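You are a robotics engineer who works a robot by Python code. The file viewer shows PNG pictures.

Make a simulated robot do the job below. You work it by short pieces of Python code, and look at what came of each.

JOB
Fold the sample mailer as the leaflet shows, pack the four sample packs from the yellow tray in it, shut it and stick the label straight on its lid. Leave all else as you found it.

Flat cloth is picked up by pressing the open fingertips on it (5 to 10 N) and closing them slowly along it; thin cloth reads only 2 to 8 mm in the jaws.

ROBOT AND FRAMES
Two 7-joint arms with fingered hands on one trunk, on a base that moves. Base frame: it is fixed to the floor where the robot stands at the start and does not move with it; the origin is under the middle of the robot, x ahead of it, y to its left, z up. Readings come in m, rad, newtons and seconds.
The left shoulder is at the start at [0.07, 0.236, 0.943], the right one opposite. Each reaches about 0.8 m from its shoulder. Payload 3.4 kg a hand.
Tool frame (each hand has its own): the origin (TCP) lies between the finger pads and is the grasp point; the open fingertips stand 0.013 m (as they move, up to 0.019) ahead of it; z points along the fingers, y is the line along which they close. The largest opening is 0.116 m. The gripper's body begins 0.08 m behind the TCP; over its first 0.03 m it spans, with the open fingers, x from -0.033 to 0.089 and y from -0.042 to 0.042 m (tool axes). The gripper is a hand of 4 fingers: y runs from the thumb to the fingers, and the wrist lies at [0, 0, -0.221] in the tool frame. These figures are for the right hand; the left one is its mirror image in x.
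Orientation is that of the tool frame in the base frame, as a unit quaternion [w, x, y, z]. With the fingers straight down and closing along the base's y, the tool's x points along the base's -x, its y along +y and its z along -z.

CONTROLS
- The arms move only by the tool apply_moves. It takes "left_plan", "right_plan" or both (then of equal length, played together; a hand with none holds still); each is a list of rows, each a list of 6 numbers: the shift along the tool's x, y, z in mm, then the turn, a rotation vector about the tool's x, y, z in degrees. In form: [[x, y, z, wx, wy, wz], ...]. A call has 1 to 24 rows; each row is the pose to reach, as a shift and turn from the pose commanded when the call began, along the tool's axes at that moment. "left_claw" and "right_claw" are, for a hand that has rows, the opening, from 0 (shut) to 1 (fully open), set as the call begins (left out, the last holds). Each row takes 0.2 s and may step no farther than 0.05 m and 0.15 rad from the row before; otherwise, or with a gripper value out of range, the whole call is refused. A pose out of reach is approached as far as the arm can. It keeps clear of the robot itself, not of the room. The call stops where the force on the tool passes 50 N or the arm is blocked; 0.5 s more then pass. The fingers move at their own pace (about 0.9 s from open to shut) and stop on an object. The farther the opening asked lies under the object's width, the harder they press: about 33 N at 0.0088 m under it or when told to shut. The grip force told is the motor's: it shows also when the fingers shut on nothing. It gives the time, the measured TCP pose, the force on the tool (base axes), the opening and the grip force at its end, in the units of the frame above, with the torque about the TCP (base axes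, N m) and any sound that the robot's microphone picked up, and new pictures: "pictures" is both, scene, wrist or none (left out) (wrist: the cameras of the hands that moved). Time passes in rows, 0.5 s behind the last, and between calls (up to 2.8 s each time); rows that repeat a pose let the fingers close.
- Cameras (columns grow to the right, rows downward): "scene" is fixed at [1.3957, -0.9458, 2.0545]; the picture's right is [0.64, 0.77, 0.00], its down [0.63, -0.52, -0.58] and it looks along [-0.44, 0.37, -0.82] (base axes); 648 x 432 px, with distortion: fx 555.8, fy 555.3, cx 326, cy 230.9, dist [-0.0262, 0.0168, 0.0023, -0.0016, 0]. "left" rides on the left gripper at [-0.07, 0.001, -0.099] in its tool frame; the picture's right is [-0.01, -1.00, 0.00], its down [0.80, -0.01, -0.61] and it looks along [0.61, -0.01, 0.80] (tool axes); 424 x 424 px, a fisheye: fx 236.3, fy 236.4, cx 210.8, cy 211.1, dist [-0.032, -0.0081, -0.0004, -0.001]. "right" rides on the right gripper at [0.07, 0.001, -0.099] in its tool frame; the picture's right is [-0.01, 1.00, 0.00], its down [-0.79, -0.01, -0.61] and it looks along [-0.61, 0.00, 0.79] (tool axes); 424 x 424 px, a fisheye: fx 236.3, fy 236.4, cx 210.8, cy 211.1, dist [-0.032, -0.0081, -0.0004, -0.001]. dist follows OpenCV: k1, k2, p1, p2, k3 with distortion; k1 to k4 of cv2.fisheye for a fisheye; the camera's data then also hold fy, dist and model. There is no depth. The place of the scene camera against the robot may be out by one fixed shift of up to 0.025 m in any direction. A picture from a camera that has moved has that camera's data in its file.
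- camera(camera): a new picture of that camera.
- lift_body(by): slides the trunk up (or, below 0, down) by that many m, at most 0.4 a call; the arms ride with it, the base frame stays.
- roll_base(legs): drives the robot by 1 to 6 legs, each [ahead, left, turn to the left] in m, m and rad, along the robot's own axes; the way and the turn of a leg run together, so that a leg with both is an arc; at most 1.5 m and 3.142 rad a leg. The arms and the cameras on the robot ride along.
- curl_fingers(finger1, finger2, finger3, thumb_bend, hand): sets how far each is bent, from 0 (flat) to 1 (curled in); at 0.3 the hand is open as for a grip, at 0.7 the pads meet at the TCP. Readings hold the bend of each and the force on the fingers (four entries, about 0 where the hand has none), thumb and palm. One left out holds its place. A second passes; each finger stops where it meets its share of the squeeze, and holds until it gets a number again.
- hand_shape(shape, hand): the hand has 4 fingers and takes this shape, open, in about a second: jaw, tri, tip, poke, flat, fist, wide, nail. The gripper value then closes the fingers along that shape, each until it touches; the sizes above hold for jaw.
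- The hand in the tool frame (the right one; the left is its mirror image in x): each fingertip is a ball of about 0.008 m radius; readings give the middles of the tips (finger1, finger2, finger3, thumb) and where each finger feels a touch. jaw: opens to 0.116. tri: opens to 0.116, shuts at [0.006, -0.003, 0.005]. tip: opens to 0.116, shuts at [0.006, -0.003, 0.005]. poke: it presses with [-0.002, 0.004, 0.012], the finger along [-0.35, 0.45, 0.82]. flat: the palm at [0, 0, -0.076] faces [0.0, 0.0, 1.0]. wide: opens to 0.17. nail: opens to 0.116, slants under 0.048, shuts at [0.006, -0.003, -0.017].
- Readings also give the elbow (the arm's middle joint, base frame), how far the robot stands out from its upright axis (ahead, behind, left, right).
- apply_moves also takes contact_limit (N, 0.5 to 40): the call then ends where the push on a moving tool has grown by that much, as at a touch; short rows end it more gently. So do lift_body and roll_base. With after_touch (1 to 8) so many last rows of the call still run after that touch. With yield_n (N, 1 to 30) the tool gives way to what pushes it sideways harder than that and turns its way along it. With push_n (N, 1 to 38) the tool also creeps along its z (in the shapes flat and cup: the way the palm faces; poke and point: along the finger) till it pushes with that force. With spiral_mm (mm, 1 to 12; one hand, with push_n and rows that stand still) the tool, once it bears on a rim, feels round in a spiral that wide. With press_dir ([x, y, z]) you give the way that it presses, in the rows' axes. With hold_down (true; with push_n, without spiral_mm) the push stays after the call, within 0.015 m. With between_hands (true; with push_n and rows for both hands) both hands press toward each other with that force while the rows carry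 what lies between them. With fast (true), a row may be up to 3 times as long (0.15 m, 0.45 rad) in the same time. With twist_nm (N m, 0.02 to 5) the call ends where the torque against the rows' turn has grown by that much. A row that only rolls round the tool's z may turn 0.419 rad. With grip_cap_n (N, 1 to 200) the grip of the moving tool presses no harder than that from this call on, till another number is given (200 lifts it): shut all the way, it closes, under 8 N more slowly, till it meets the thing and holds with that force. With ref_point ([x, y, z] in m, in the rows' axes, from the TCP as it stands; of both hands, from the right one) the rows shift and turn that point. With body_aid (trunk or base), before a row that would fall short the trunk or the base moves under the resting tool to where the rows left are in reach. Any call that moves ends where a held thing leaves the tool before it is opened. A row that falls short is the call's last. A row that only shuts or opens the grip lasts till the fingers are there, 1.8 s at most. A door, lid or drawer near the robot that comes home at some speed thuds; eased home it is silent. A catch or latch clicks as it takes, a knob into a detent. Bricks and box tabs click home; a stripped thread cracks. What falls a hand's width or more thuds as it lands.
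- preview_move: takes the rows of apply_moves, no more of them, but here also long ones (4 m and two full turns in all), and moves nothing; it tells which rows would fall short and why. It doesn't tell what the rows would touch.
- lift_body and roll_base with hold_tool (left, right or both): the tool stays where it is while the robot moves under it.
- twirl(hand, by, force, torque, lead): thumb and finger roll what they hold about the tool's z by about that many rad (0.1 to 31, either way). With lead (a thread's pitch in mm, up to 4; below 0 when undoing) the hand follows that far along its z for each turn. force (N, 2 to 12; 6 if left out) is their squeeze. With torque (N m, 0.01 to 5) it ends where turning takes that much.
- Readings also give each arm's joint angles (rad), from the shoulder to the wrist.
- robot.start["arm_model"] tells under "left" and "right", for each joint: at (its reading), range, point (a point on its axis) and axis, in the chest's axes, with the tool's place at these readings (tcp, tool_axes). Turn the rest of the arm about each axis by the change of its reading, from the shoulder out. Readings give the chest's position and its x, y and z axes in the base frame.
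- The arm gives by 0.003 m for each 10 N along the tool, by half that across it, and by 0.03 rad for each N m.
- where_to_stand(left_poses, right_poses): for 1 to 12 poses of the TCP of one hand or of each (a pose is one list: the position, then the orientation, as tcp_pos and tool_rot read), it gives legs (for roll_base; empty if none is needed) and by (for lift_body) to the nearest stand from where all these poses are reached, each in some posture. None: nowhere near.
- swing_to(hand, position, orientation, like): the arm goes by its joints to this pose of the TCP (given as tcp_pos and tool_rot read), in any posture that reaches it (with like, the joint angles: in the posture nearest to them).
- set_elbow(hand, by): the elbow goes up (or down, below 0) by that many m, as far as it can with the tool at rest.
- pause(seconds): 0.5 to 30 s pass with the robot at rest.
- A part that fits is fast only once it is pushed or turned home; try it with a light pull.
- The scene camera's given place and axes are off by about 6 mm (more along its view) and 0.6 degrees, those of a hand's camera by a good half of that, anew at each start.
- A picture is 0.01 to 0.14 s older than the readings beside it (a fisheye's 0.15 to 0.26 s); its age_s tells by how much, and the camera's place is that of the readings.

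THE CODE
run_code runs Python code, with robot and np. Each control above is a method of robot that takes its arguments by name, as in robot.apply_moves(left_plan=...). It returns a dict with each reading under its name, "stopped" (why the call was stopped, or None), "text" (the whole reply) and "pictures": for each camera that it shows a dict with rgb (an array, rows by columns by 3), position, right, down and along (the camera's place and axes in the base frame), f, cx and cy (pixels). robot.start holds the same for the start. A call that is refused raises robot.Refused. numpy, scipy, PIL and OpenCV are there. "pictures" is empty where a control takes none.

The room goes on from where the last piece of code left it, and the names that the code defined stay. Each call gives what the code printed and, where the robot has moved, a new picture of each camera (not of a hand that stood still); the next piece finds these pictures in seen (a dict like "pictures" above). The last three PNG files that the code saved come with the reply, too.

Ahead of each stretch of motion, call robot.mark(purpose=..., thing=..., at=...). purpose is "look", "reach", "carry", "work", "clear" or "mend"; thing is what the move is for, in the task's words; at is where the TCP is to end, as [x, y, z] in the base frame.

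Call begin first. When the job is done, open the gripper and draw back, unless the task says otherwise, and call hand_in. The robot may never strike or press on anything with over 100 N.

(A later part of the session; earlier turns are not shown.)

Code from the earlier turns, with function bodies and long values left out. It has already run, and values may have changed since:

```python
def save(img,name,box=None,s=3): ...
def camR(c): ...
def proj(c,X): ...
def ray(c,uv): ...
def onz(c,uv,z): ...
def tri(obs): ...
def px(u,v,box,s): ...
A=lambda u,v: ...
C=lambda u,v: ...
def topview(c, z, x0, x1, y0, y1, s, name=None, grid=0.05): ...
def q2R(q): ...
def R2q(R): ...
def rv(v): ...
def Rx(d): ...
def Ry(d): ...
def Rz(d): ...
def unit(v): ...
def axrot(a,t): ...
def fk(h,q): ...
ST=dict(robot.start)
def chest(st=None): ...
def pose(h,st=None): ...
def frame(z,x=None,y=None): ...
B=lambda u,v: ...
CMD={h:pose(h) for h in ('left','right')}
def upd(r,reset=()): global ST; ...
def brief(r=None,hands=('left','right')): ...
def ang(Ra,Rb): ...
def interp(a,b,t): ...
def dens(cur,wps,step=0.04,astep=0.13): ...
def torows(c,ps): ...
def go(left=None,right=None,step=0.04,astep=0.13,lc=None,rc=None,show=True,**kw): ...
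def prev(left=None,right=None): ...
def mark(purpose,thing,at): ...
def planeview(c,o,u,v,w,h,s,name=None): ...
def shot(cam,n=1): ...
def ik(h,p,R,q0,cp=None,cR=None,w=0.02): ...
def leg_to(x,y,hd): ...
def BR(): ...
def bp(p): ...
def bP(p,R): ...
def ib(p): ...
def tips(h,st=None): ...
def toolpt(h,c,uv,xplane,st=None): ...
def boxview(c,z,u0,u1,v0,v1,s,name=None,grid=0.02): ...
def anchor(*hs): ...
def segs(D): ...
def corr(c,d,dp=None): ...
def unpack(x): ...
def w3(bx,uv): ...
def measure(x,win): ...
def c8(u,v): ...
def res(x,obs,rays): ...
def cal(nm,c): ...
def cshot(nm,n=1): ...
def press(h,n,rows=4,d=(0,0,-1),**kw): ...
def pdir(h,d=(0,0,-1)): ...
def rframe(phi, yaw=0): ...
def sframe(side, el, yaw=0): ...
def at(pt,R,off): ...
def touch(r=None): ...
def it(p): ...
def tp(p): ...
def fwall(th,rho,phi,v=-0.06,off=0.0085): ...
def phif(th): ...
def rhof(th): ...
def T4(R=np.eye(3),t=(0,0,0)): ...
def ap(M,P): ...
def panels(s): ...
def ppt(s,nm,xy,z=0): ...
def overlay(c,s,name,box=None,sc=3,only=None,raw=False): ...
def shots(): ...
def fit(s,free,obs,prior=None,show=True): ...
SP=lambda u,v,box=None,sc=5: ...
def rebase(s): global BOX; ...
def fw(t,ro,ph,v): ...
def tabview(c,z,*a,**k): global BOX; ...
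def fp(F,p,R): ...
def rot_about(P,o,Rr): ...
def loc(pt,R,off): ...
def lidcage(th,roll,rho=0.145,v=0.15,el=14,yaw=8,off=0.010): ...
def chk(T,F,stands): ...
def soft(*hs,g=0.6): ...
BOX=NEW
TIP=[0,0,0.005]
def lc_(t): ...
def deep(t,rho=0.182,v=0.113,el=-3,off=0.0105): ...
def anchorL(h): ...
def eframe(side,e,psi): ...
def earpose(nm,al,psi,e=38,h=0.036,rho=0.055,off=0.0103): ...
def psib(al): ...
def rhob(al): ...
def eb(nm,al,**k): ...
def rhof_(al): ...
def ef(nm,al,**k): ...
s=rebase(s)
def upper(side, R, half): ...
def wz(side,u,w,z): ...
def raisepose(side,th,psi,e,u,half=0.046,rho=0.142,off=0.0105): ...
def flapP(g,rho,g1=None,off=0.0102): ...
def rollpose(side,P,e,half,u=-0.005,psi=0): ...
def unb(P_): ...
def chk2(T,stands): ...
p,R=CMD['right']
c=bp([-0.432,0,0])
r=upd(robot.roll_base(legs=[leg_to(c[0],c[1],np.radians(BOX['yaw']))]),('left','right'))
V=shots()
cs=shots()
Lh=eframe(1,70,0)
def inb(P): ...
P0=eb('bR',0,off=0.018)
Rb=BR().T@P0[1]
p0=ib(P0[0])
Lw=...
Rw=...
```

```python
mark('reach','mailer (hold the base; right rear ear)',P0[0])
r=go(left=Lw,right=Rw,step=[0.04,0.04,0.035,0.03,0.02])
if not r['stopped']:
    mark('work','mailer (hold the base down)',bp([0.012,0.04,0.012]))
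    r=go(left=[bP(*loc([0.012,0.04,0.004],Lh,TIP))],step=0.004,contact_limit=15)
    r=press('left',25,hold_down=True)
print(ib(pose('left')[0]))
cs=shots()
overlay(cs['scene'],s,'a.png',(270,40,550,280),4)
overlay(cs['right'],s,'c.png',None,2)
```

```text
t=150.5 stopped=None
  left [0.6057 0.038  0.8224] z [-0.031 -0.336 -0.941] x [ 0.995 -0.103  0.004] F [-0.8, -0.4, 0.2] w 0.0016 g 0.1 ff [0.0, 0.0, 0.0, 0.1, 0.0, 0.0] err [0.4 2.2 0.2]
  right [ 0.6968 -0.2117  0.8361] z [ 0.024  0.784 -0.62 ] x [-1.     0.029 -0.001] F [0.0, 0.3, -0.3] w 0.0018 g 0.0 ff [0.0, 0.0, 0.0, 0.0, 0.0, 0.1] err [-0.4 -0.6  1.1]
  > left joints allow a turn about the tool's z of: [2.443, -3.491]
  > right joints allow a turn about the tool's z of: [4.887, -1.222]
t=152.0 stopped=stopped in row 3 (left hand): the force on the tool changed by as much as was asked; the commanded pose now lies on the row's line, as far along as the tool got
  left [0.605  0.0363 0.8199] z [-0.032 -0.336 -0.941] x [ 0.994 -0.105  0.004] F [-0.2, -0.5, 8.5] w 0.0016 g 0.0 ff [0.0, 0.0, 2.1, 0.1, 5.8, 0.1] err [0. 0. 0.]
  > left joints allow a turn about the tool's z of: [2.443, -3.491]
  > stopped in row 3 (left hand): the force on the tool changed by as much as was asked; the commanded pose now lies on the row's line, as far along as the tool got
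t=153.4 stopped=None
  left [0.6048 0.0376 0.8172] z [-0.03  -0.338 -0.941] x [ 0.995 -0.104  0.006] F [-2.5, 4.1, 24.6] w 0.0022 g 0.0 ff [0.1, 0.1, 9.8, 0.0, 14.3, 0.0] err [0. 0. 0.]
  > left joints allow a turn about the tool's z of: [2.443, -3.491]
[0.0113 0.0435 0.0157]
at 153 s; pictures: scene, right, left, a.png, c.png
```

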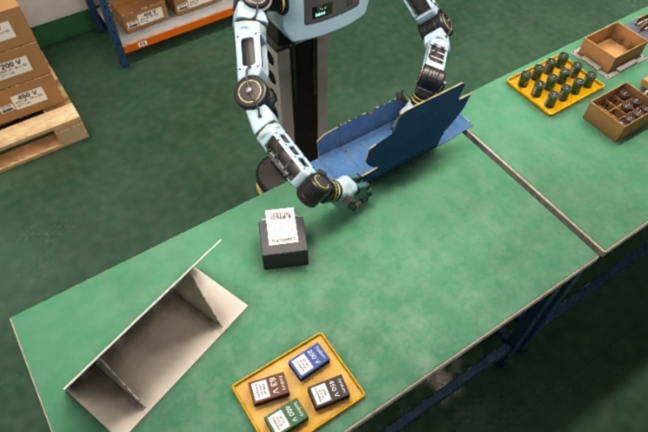

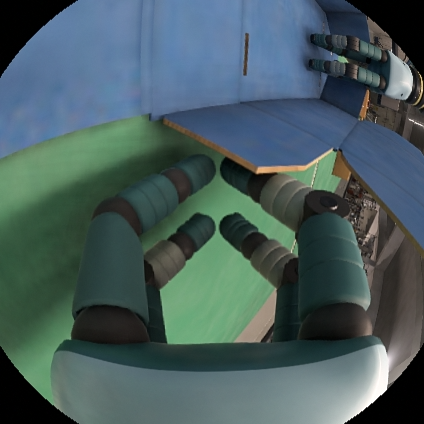

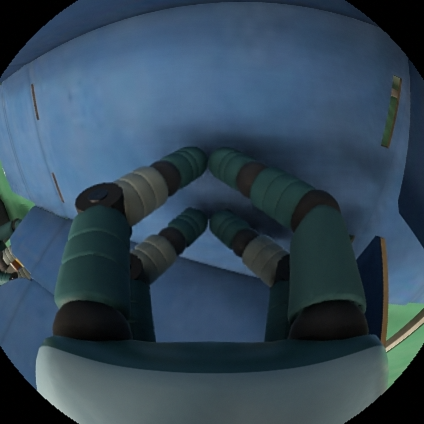

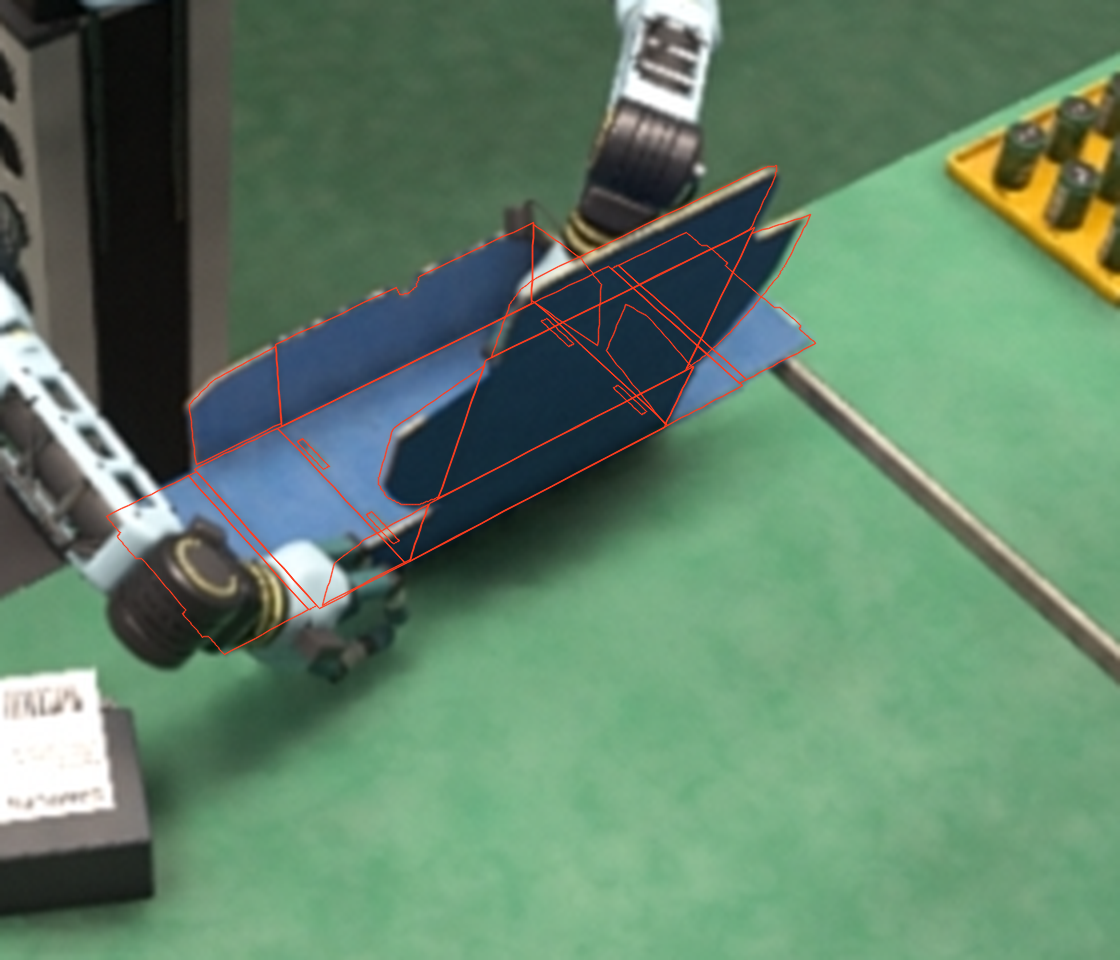

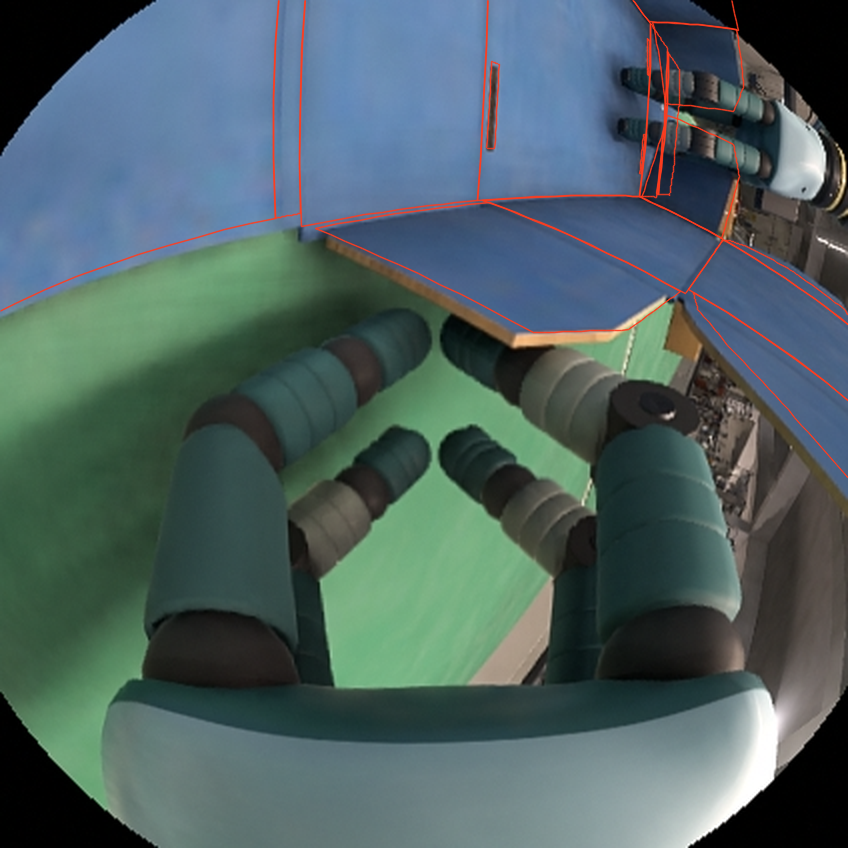

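```python
W=[eb('bR',a) for a in np.linspace(0,131,15)]
mark('work','right rear ear',W[-1][0])
r=go(right=W)
print(ST['left_contact_force'])
cs=shots(); overlay(cs['right'],dict(s,bR=131),'c.png',None,2)
if not r['stopped']:
    F0=ef('fR',0,off=0.018); Rf=BR().T@F0[1]; R90=BR().T@eb('bR',90)[1]
    Rm=interp((np.zeros(3),R90),(np.zeros(3),Rf),0.5)[1]
    W=[eb('bR',110),eb('bR',90,off=0.012),bP([0.025,-0.185,0.048],R90),bP([-0.03,-0.232,0.045],Rm),bP([-0.075,-0.238,0.044],Rf),bP([-0.118,-0.232,0.042],Rf),F0]
    mark('reach','right front ear',F0[0])
    r=go(right=W)
    cs=shots(); s['bR']=88
    overlay(cs['scene'],s,'a.png',(270,40,550,280),4)
    overlay(cs['right'],s,'b.png',None,2)
```

```text
t=157.8 stopped=None
  right [ 0.6081 -0.1156  0.8533] z [ 0.206  0.757 -0.62 ] x [-0.966  0.26  -0.004] F [-0.7, -0.8, 0.9] w 0.0022 g 0.0 ff [0.1, 1.3, 0.1, 0.1, 0.0, 0.0] err [-1.4  0.6  0.6]
  > right joints allow a turn about the tool's z of: [4.712, -1.92]
[-1.1, 0.3, 25.9]
t=160.4 stopped=None
  right [ 0.4428 -0.1788  0.8377] z [ 0.396  0.68  -0.617] x [-0.869  0.495 -0.011] F [0.6, -0.3, 0.9] w 0.0022 g 0.0 ff [0.1, 0.0, 0.1, 0.0, 0.0, 0.0] err [-0.2 -1.4  1.2]
  > right joints allow a turn about the tool's z of: [5.061, -1.222]
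at 160 s; pictures: scene, right, c.png, a.png, b.png
```

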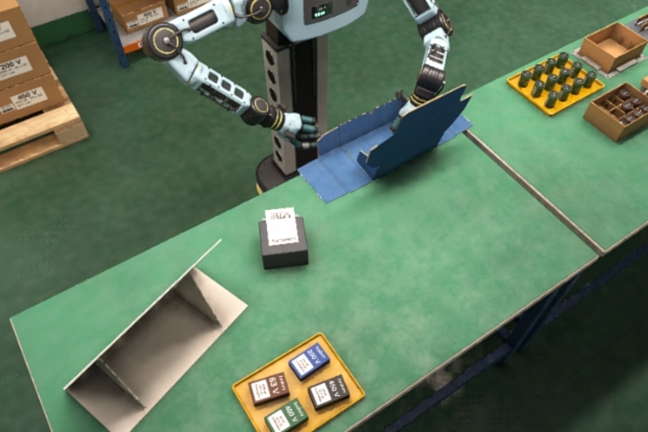

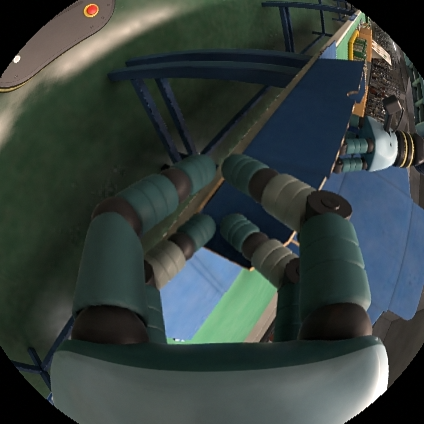

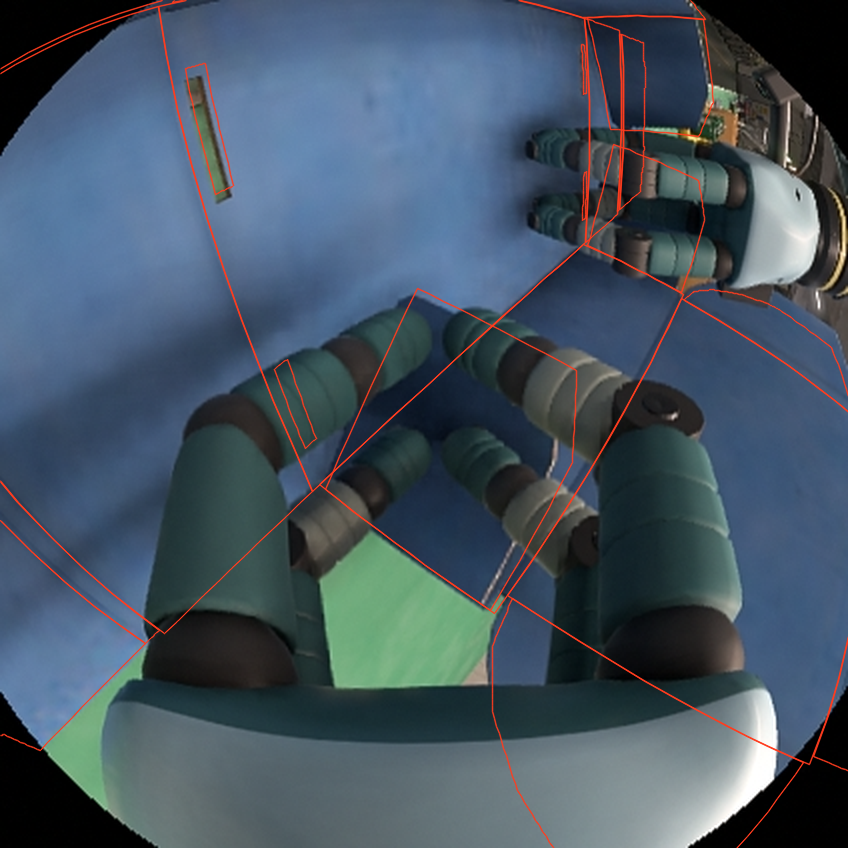

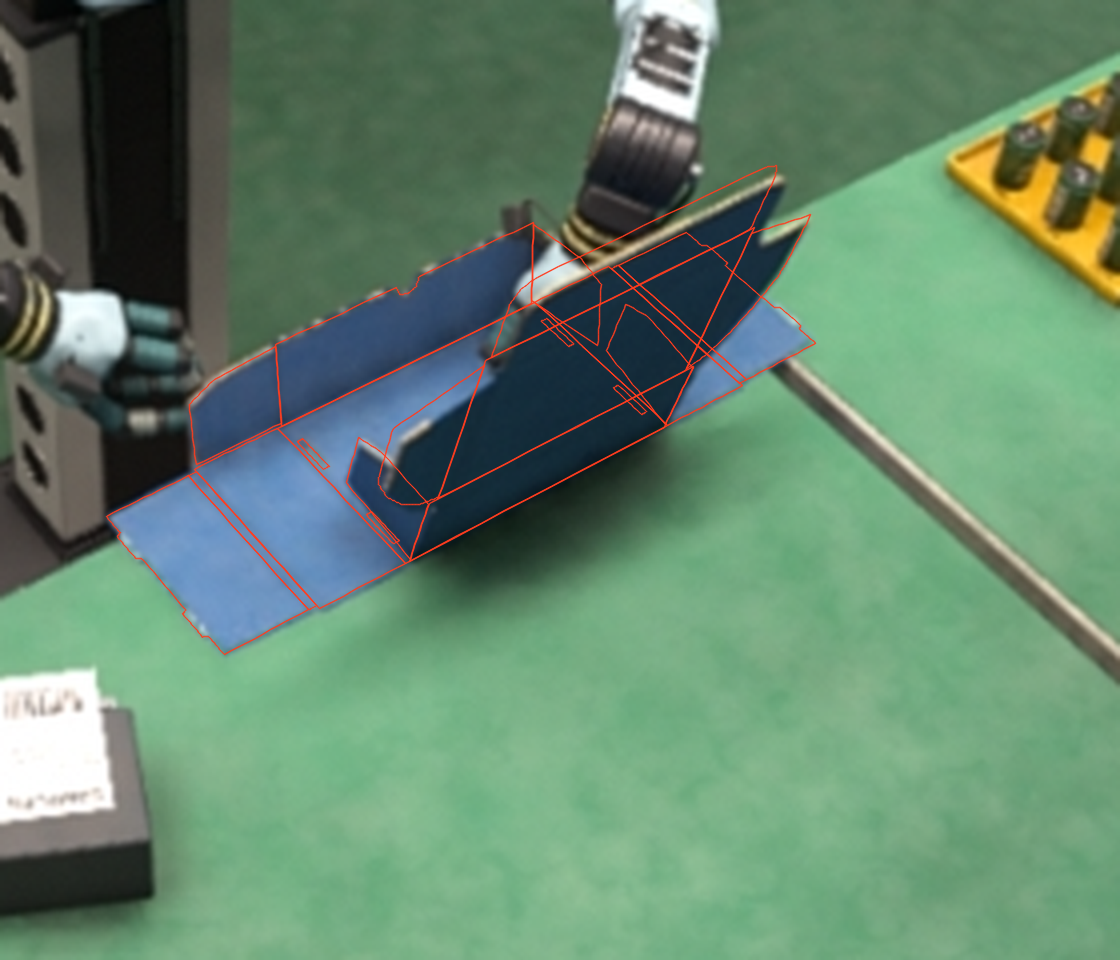

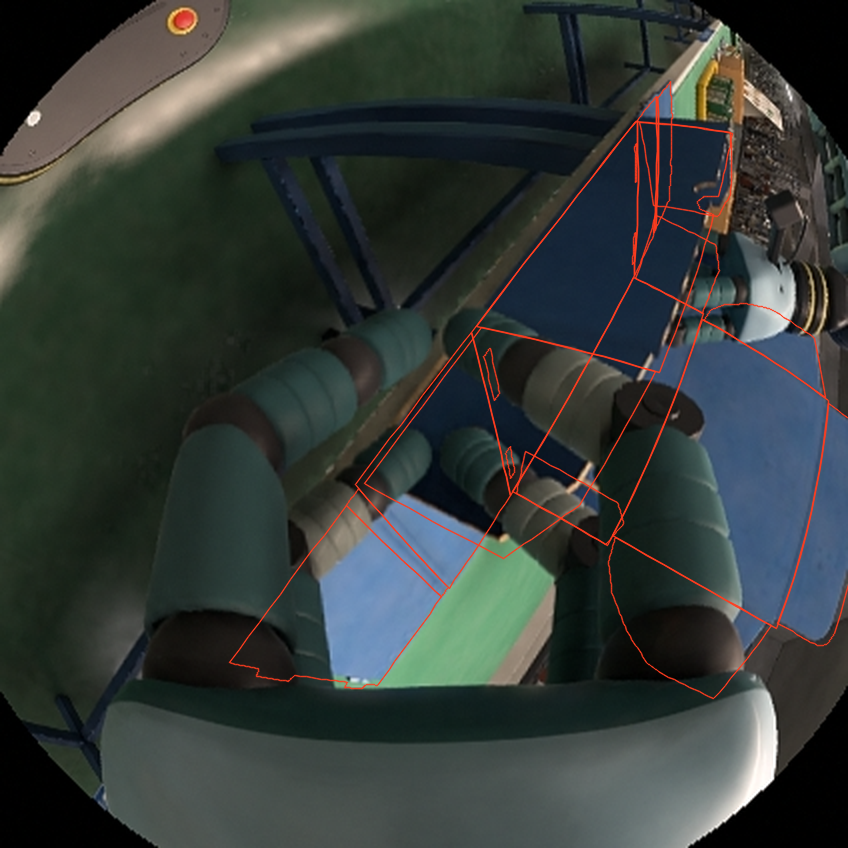

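```python
W=[ef('fR',a) for a in np.linspace(0,131,15)]
mark('work','right front ear',W[-1][0])
r=go(right=W)
print(ST['left_contact_force'])
cs=shots(); overlay(cs['right'],dict(s,fR=131),'c.png',None,2)
if not r['stopped']:
    W=[ef('fR',110),ef('fR',90,off=0.012),ef('fR',80,off=0.02)]
    mark('clear','right front ear',W[-1][0])
    r=go(right=W)
    cs=shots(); s['fR']=88
    overlay(cs['scene'],s,'a.png',(270,40,550,280),4)
    overlay(cs['right'],s,'b.png',None,2)
```

```text
t=163.9 stopped=None
  right [ 0.5511 -0.1129  0.8527] z [ 0.437  0.654 -0.618] x [-0.833  0.553 -0.004] F [-0.3, -1.0, -0.1] w 0.0013 g 0.1 ff [0.8, 0.0, 0.1, 0.0, 0.0, 0.0] err [-0.1 -0.2  1. ]
  > right joints allow a turn about the tool's z of: [4.189, -5.236]
[-0.5, 1.0, 24.4]
t=165.0 stopped=None
  right [ 0.5286 -0.1672  0.849 ] z [ 0.425  0.663 -0.616] x [-0.845  0.535 -0.007] F [-0.1, -0.1, -0.5] w 0.0016 g 0.0 ff [0.0, 0.1, 0.0, 0.0, 0.0, 0.1] err [-0.9  0.4 -0.2]
  > right joints allow a turn about the tool's z of: [4.014, -2.094]
at 165 s; pictures: scene, right, c.png, a.png, b.png
```

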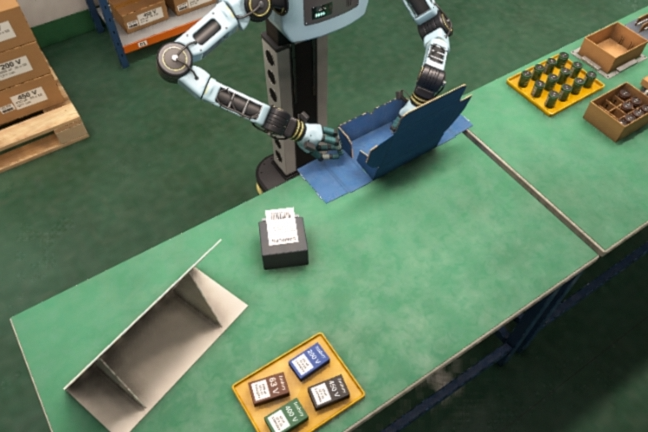

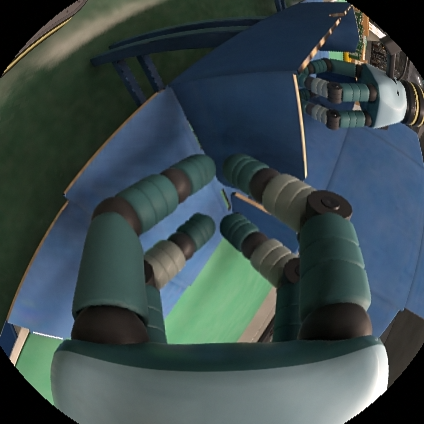

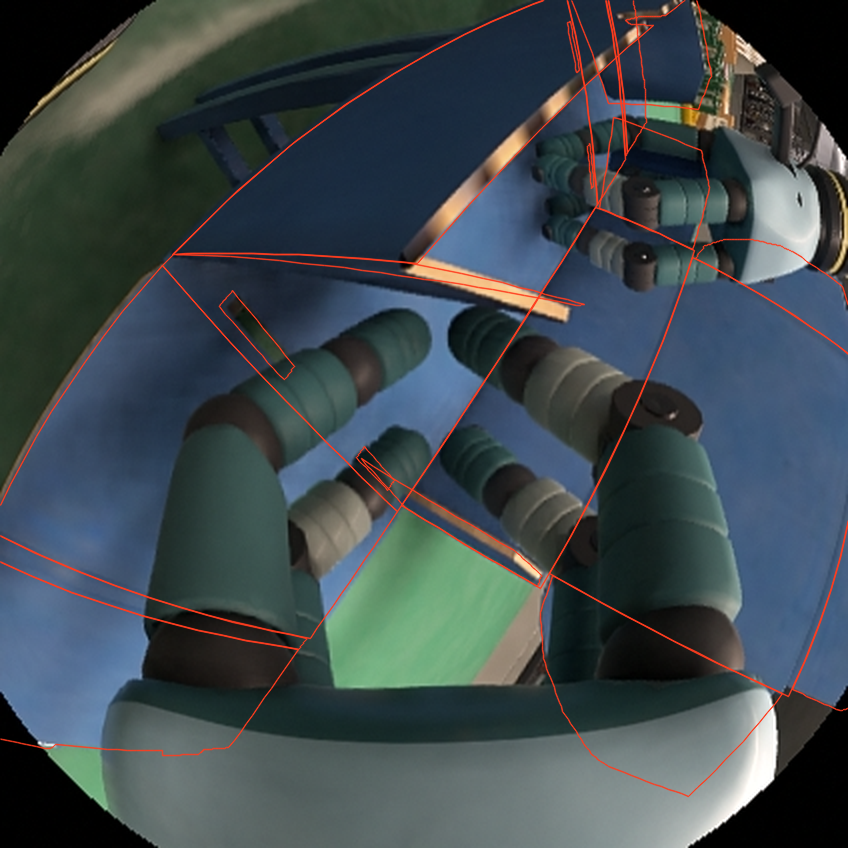

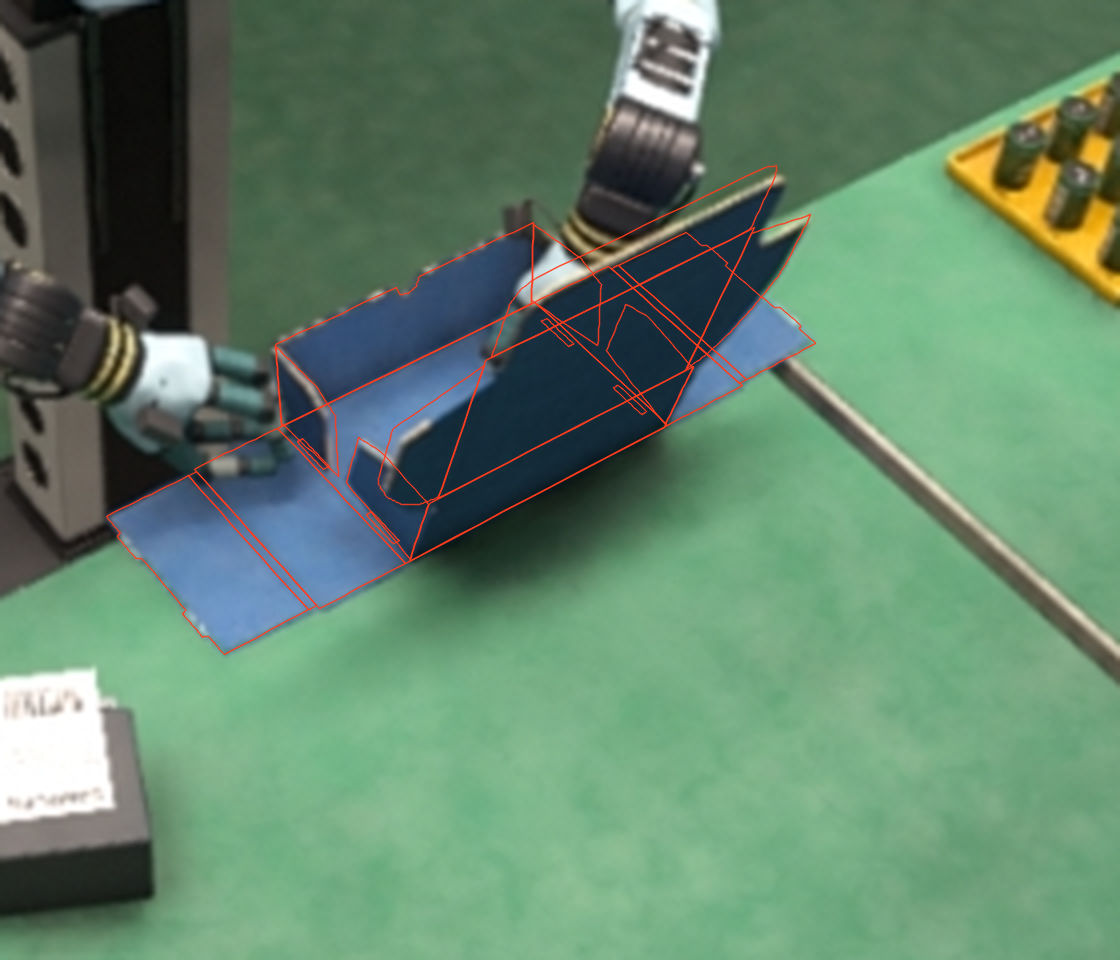

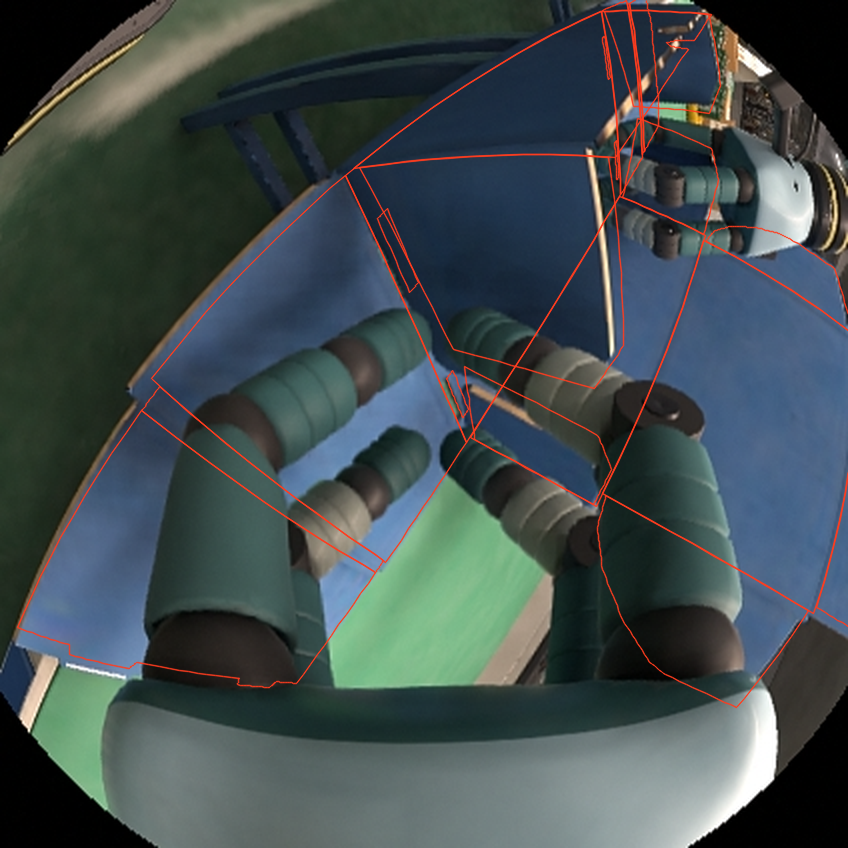

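```python
s['b']=77.3
overlay(cs['scene'],s,'a.png',(270,40,550,280),4)
def side_paths(side):
    st=raisepose(side,-5,28,0,-0.068)
    A=[(st[0]+[-0.035,-side*0.03,0.115],eframe(side,24,28)),(st[0]+[-0.048,0,0.06],eframe(side,10,28)),(st[0]+[-0.04,0,0.005],st[1]),(st[0]+[-0.015,0,0],st[1]),st]
    ths=[0,5,10,16,23,30,38,46,54,62,70,78,85,90]
    Bq=[raisepose(side,t,np.interp(t,[40,90],[28,12]),np.interp(t,[30,90],[0,8]),np.interp(t,[52,90],[-0.068,-0.035])) for t in ths]
    return A,Bq
A,Bq=side_paths(-1)
print(inb(CMD['right']))
for p,R in A+Bq:
    T=np.array([[sx*0.019,sy*0.046,0.005] for sx in(1,-1) for sy in (1,-1)])@R.T+p
    print(p.round(3),'tips',T.round(3).tolist(),'wrist',(p-0.221*R[:,2]).round(3))
prev(right=[bP(*x) for x in A+Bq])
```

```text
[-0.043 -0.168  0.048]
[-0.122 -0.235  0.048] tips [[-0.128, -0.205, 0.088], [-0.146, -0.238, 0.004], [-0.094, -0.223, 0.088], [-0.112, -0.256, 0.004]] wrist [-0.217 -0.413  0.138]
[-0.135 -0.265 -0.007] tips [[-0.146, -0.244, 0.038], [-0.153, -0.258, -0.053], [-0.112, -0.262, 0.038], [-0.12, -0.276, -0.053]] wrist [-0.237 -0.457  0.032]
[-0.127 -0.265 -0.062] tips [[-0.142, -0.251, -0.016], [-0.142, -0.251, -0.108], [-0.108, -0.269, -0.016], [-0.108, -0.269, -0.108]] wrist [-0.231 -0.46  -0.062]
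[-0.102 -0.265 -0.067] tips [[-0.117, -0.251, -0.021], [-0.117, -0.251, -0.113], [-0.083, -0.269, -0.021], [-0.083, -0.269, -0.113]] wrist [-0.206 -0.46  -0.067]
[-0.087 -0.265 -0.067] tips [[-0.102, -0.251, -0.021], [-0.102, -0.251, -0.113], [-0.068, -0.269, -0.021], [-0.068, -0.269, -0.113]] wrist [-0.191 -0.46  -0.067]
[-0.087 -0.266 -0.054] tips [[-0.102, -0.253, -0.008], [-0.102, -0.253, -0.1], [-0.068, -0.271, -0.008], [-0.068, -0.271, -0.1]] wrist [-0.191 -0.461 -0.054]
[-0.087 -0.266 -0.042] tips [[-0.102, -0.253, 0.004], [-0.102, -0.253, -0.088], [-0.068, -0.271, 0.004], [-0.068, -0.271, -0.088]] wrist [-0.191 -0.462 -0.042]
[-0.087 -0.266 -0.03 ] tips [[-0.102, -0.252, 0.016], [-0.102, -0.252, -0.076], [-0.068, -0.27, 0.016], [-0.068, -0.27, -0.076]] wrist [-0.191 -0.461 -0.03 ]
[-0.087 -0.263 -0.015] tips [[-0.102, -0.25, 0.031], [-0.102, -0.25, -0.061], [-0.068, -0.268, 0.031], [-0.068, -0.268, -0.061]] wrist [-0.191 -0.459 -0.015]
[-0.087 -0.259  0.002] tips [[-0.102, -0.246, 0.048], [-0.102, -0.246, -0.044], [-0.068, -0.263, 0.048], [-0.068, -0.263, -0.044]] wrist [-0.191 -0.454  0.002]
[-0.087 -0.252  0.018] tips [[-0.102, -0.239, 0.064], [-0.102, -0.239, -0.028], [-0.068, -0.257, 0.064], [-0.068, -0.257, -0.028]] wrist [-0.191 -0.447  0.018]
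[-0.088 -0.243  0.035] tips [[-0.102, -0.229, 0.081], [-0.102, -0.231, -0.011], [-0.068, -0.247, 0.081], [-0.069, -0.248, -0.011]] wrist [-0.191 -0.438  0.039]
[-0.088 -0.232  0.051] tips [[-0.102, -0.218, 0.097], [-0.104, -0.221, 0.005], [-0.068, -0.235, 0.097], [-0.07, -0.238, 0.005]] wrist [-0.185 -0.431  0.059]
[-0.087 -0.22   0.065] tips [[-0.101, -0.205, 0.111], [-0.103, -0.21, 0.019], [-0.066, -0.221, 0.111], [-0.068, -0.225, 0.019]] wrist [-0.175 -0.422  0.077]
[-0.08  -0.206  0.077] tips [[-0.095, -0.191, 0.122], [-0.097, -0.197, 0.031], [-0.059, -0.205, 0.122], [-0.062, -0.211, 0.031]] wrist [-0.159 -0.411  0.093]
[-0.073 -0.19   0.087] tips [[-0.088, -0.175, 0.132], [-0.091, -0.183, 0.04], [-0.052, -0.187, 0.132], [-0.055, -0.195, 0.04]] wrist [-0.143 -0.399  0.107]
[-0.066 -0.173  0.094] tips [[-0.082, -0.158, 0.139], [-0.085, -0.168, 0.047], [-0.045, -0.168, 0.139], [-0.048, -0.178, 0.047]] wrist [-0.126 -0.384  0.118]
[-0.06  -0.157  0.098] tips [[-0.076, -0.143, 0.143], [-0.079, -0.154, 0.051], [-0.039, -0.151, 0.143], [-0.042, -0.163, 0.051]] wrist [-0.112 -0.371  0.126]
[-0.056 -0.146  0.099] tips [[-0.072, -0.131, 0.144], [-0.075, -0.144, 0.053], [-0.035, -0.139, 0.144], [-0.038, -0.152, 0.053]] wrist [-0.101 -0.36   0.13 ]
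every row is in reach
right fingertips at the last pose, as now bent (base frame): [[0.502, -0.133, 0.909], [0.538, -0.144, 0.909], [0.538, -0.147, 0.892], [0.502, -0.135, 0.891]]
at 165 s; pictures: scene, a.png
```

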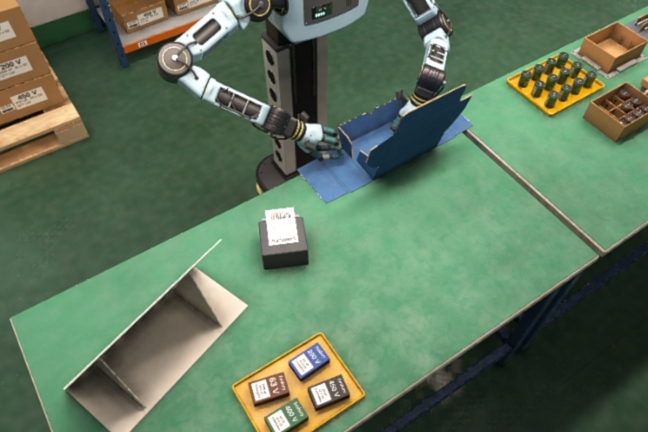

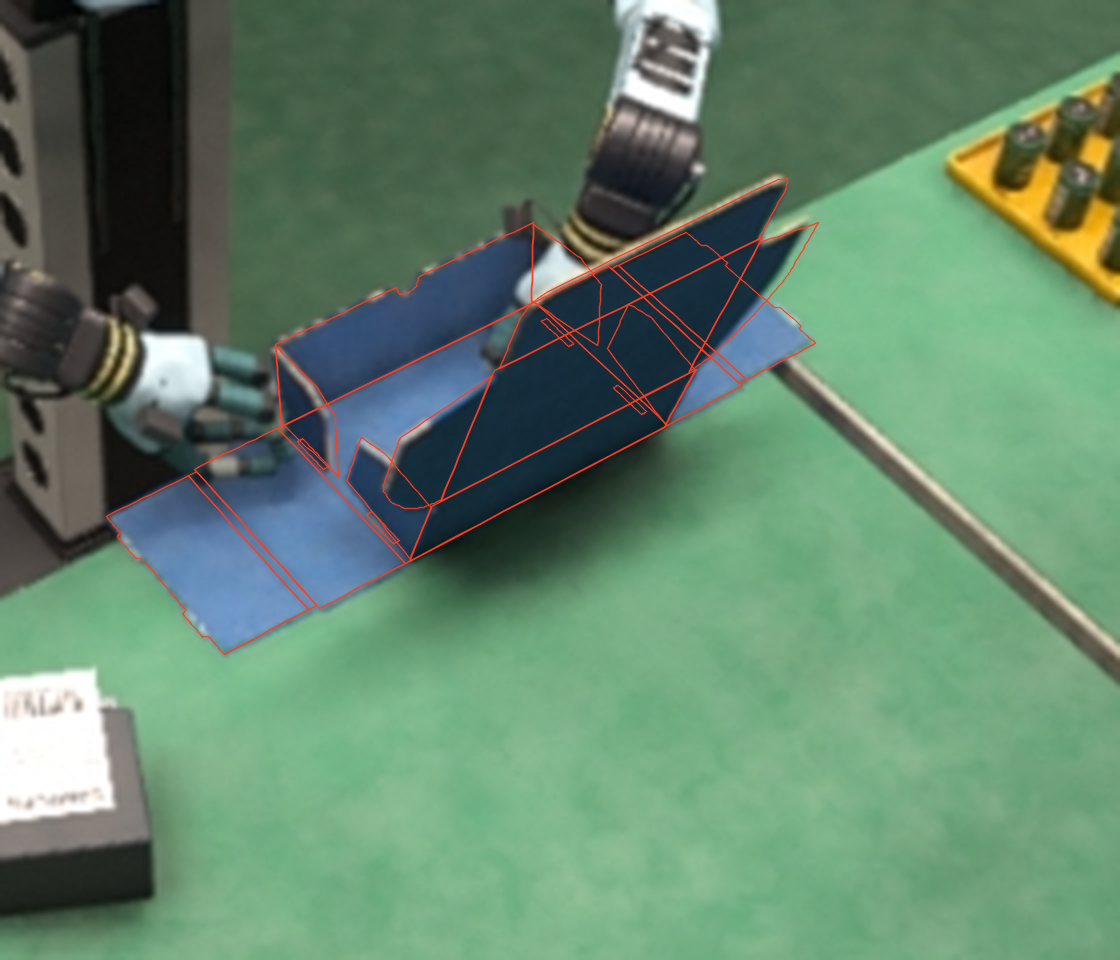

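```python
def side_paths(side):
    st=raisepose(side,-4.5,28,0,-0.068)
    A=[(np.array([-0.078,side*0.198,0.07]),eframe(side,32,27)),(np.array([-0.122,side*0.235,0.06]),eframe(side,21,28)),(st[0]+[-0.048,0,0.06],eframe(side,9,28)),(st[0]+[-0.04,0,0.008],st[1]),(st[0]+[-0.018,0,0],st[1]),st]
    ths=[0,4,9,15,22,30,38,46,54,62,70,78,85,90]
    Bq=[raisepose(side,t,np.interp(t,[40,90],[28,12]),np.interp(t,[30,90],[0,8]),np.interp(t,[52,90],[-0.068,-0.035])) for t in ths]
    return A,Bq
A,Bq=side_paths(-1)
mark('reach','right side wall',bp(A[-1][0]))
r=go(right=[bP(*x) for x in A],rc=0.076/0.116,step=[0.047,0.04,0.04,0.035,0.025,0.01])
print(ST['left_contact_force'], [ib(t).round(4) for t in tips('right')])
cs=shots(); overlay(cs['right'],s,'b.png',None,2); overlay(cs['scene'],s,'a.png',(270,40,550,280),4)
```

```text
t=168.7 stopped=None
  right [ 0.4772 -0.2594  0.7355] z [ 0.55   0.835 -0.001] x [-0.835  0.55  -0.006] F [-2.0, 0.8, -0.5] w 0.0771 g 0.1 ff [0.0, 1.5, 0.1, 0.1, 0.0, 0.0] err [ 0.9  0.  -0.4]
  > right joints allow a turn about the tool's z of: [5.411, -0.698]
[1.3, 1.1, 24.0] [array([-0.1011, -0.2513, -0.0202]), array([-0.0676, -0.2686, -0.0196]), array([-0.0663, -0.2696, -0.1117]), array([-0.0996, -0.2515, -0.1118])]
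at 169 s; pictures: scene, right, b.png, a.png
```

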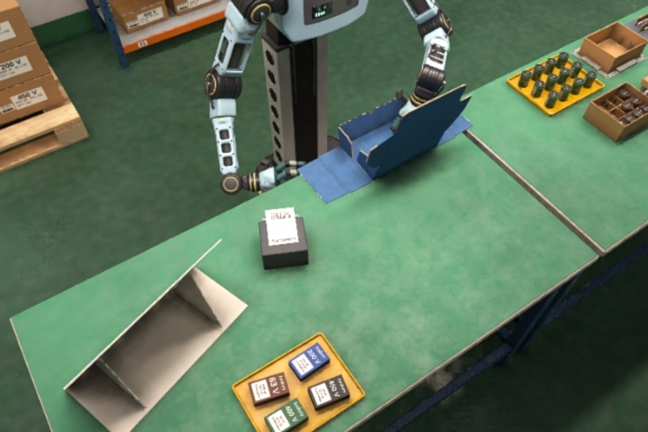

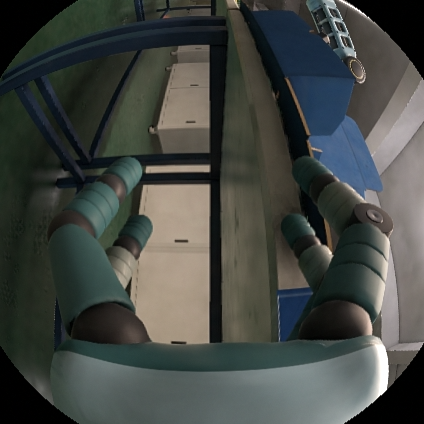

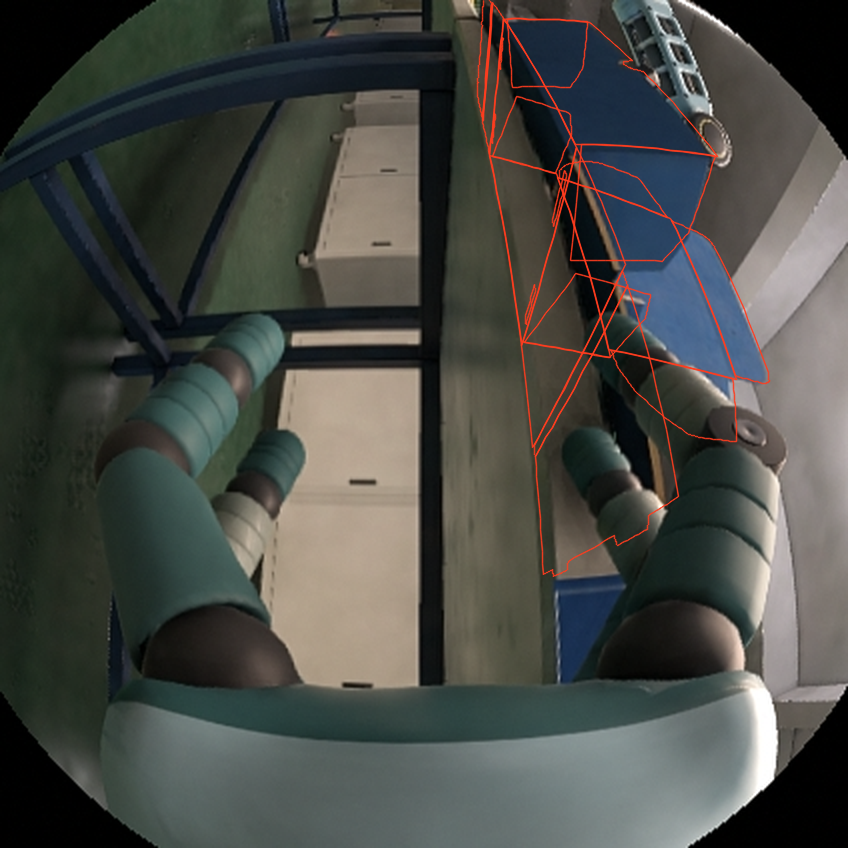

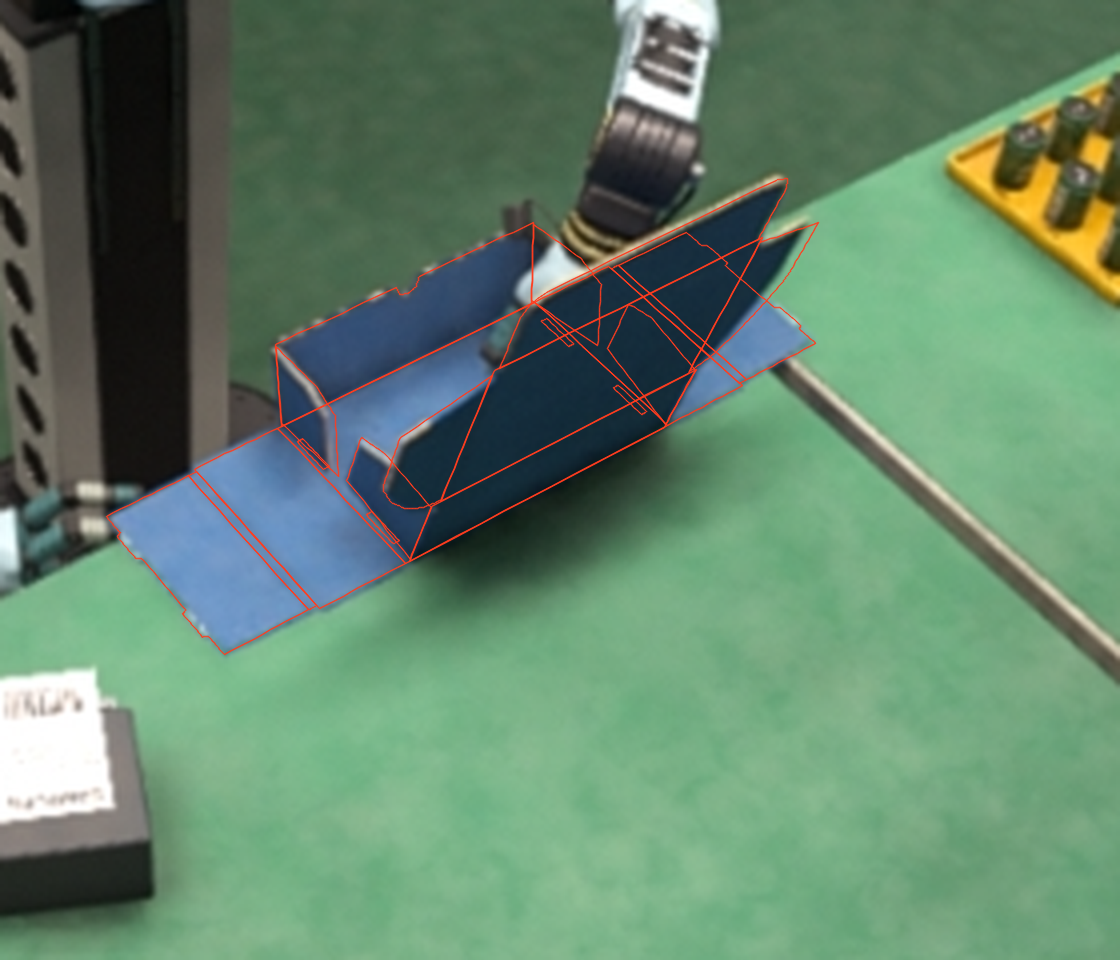

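```python
touch(r)
print({k:v for k,v in ST.items() if 'touch' in k})
```

```text
['left_touch: [-, -, [0.0179, -0.01, 0.0139], [-0.0198, -0.0099, 0.0141]]', 'right_touch: [-, [-0.0231, 0.05, 0.0141], -, -]']
{'left_touch': [None, None, [0.0179, -0.01, 0.0139], [-0.0198, -0.0099, 0.0141]], 'right_touch': [None, [-0.0231, 0.05, 0.0141], None, None]}
at 169 s; pictures: none, as the robot has not moved
```

```python
def raise_path(side):
    ths=[-1,3,8,14,21,29,37,45,53,61,69,77,84,90]
    return [raisepose(side,t,np.interp(t,[45,90],[28,12]),np.interp(t,[5,25,90],[0,4,8]),np.interp(t,[54,90],[-0.070,-0.035])) for t in ths]
Bq=raise_path(-1)
mark('work','right side wall',bp(Bq[-1][0]))
r=go(right=[bP(*x) for x in Bq]); touch(r)
print(ST['left_contact_force'], [ib(t).round(4) for t in tips('right')])
s['sR']=90
cs=shots(); overlay(cs['right'],s,'b.png',None,2); overlay(cs['left'],s,'c.png',None,2); overlay(cs['scene'],s,'a.png',(270,40,550,280),4)
```

```text
t=172.0 stopped=None
  right [ 0.5162 -0.146   0.9001] z [ 0.297  0.945 -0.138] x [-0.955  0.298 -0.014] F [-6.6, -0.8, -1.6] w 0.0763 g 0.0 ff [5.9, 1.2, 0.1, 0.0, 0.9, 0.1] err [-2.9 -1.5 -0.5]
  > right joints allow a turn about the tool's z of: [5.061, -1.396]
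['left_touch: [-, -, [0.0154, -0.0104, 0.0139], [-0.0216, -0.009, 0.0141]]', 'right_touch: [[0.0128, 0.0436, 0.0051], [-0.0139, 0.0522, 0.0117], -, [0.0195, -0.0446, 0.0124]]']
[7.1, -2.8, 21.6] [array([-0.0757, -0.1341,  0.1405]), array([-0.0393, -0.1411,  0.1449]), array([-0.0391, -0.1534,  0.0528]), array([-0.0761, -0.1453,  0.0523])]
at 172 s; pictures: scene, right, b.png, c.png, a.png
```

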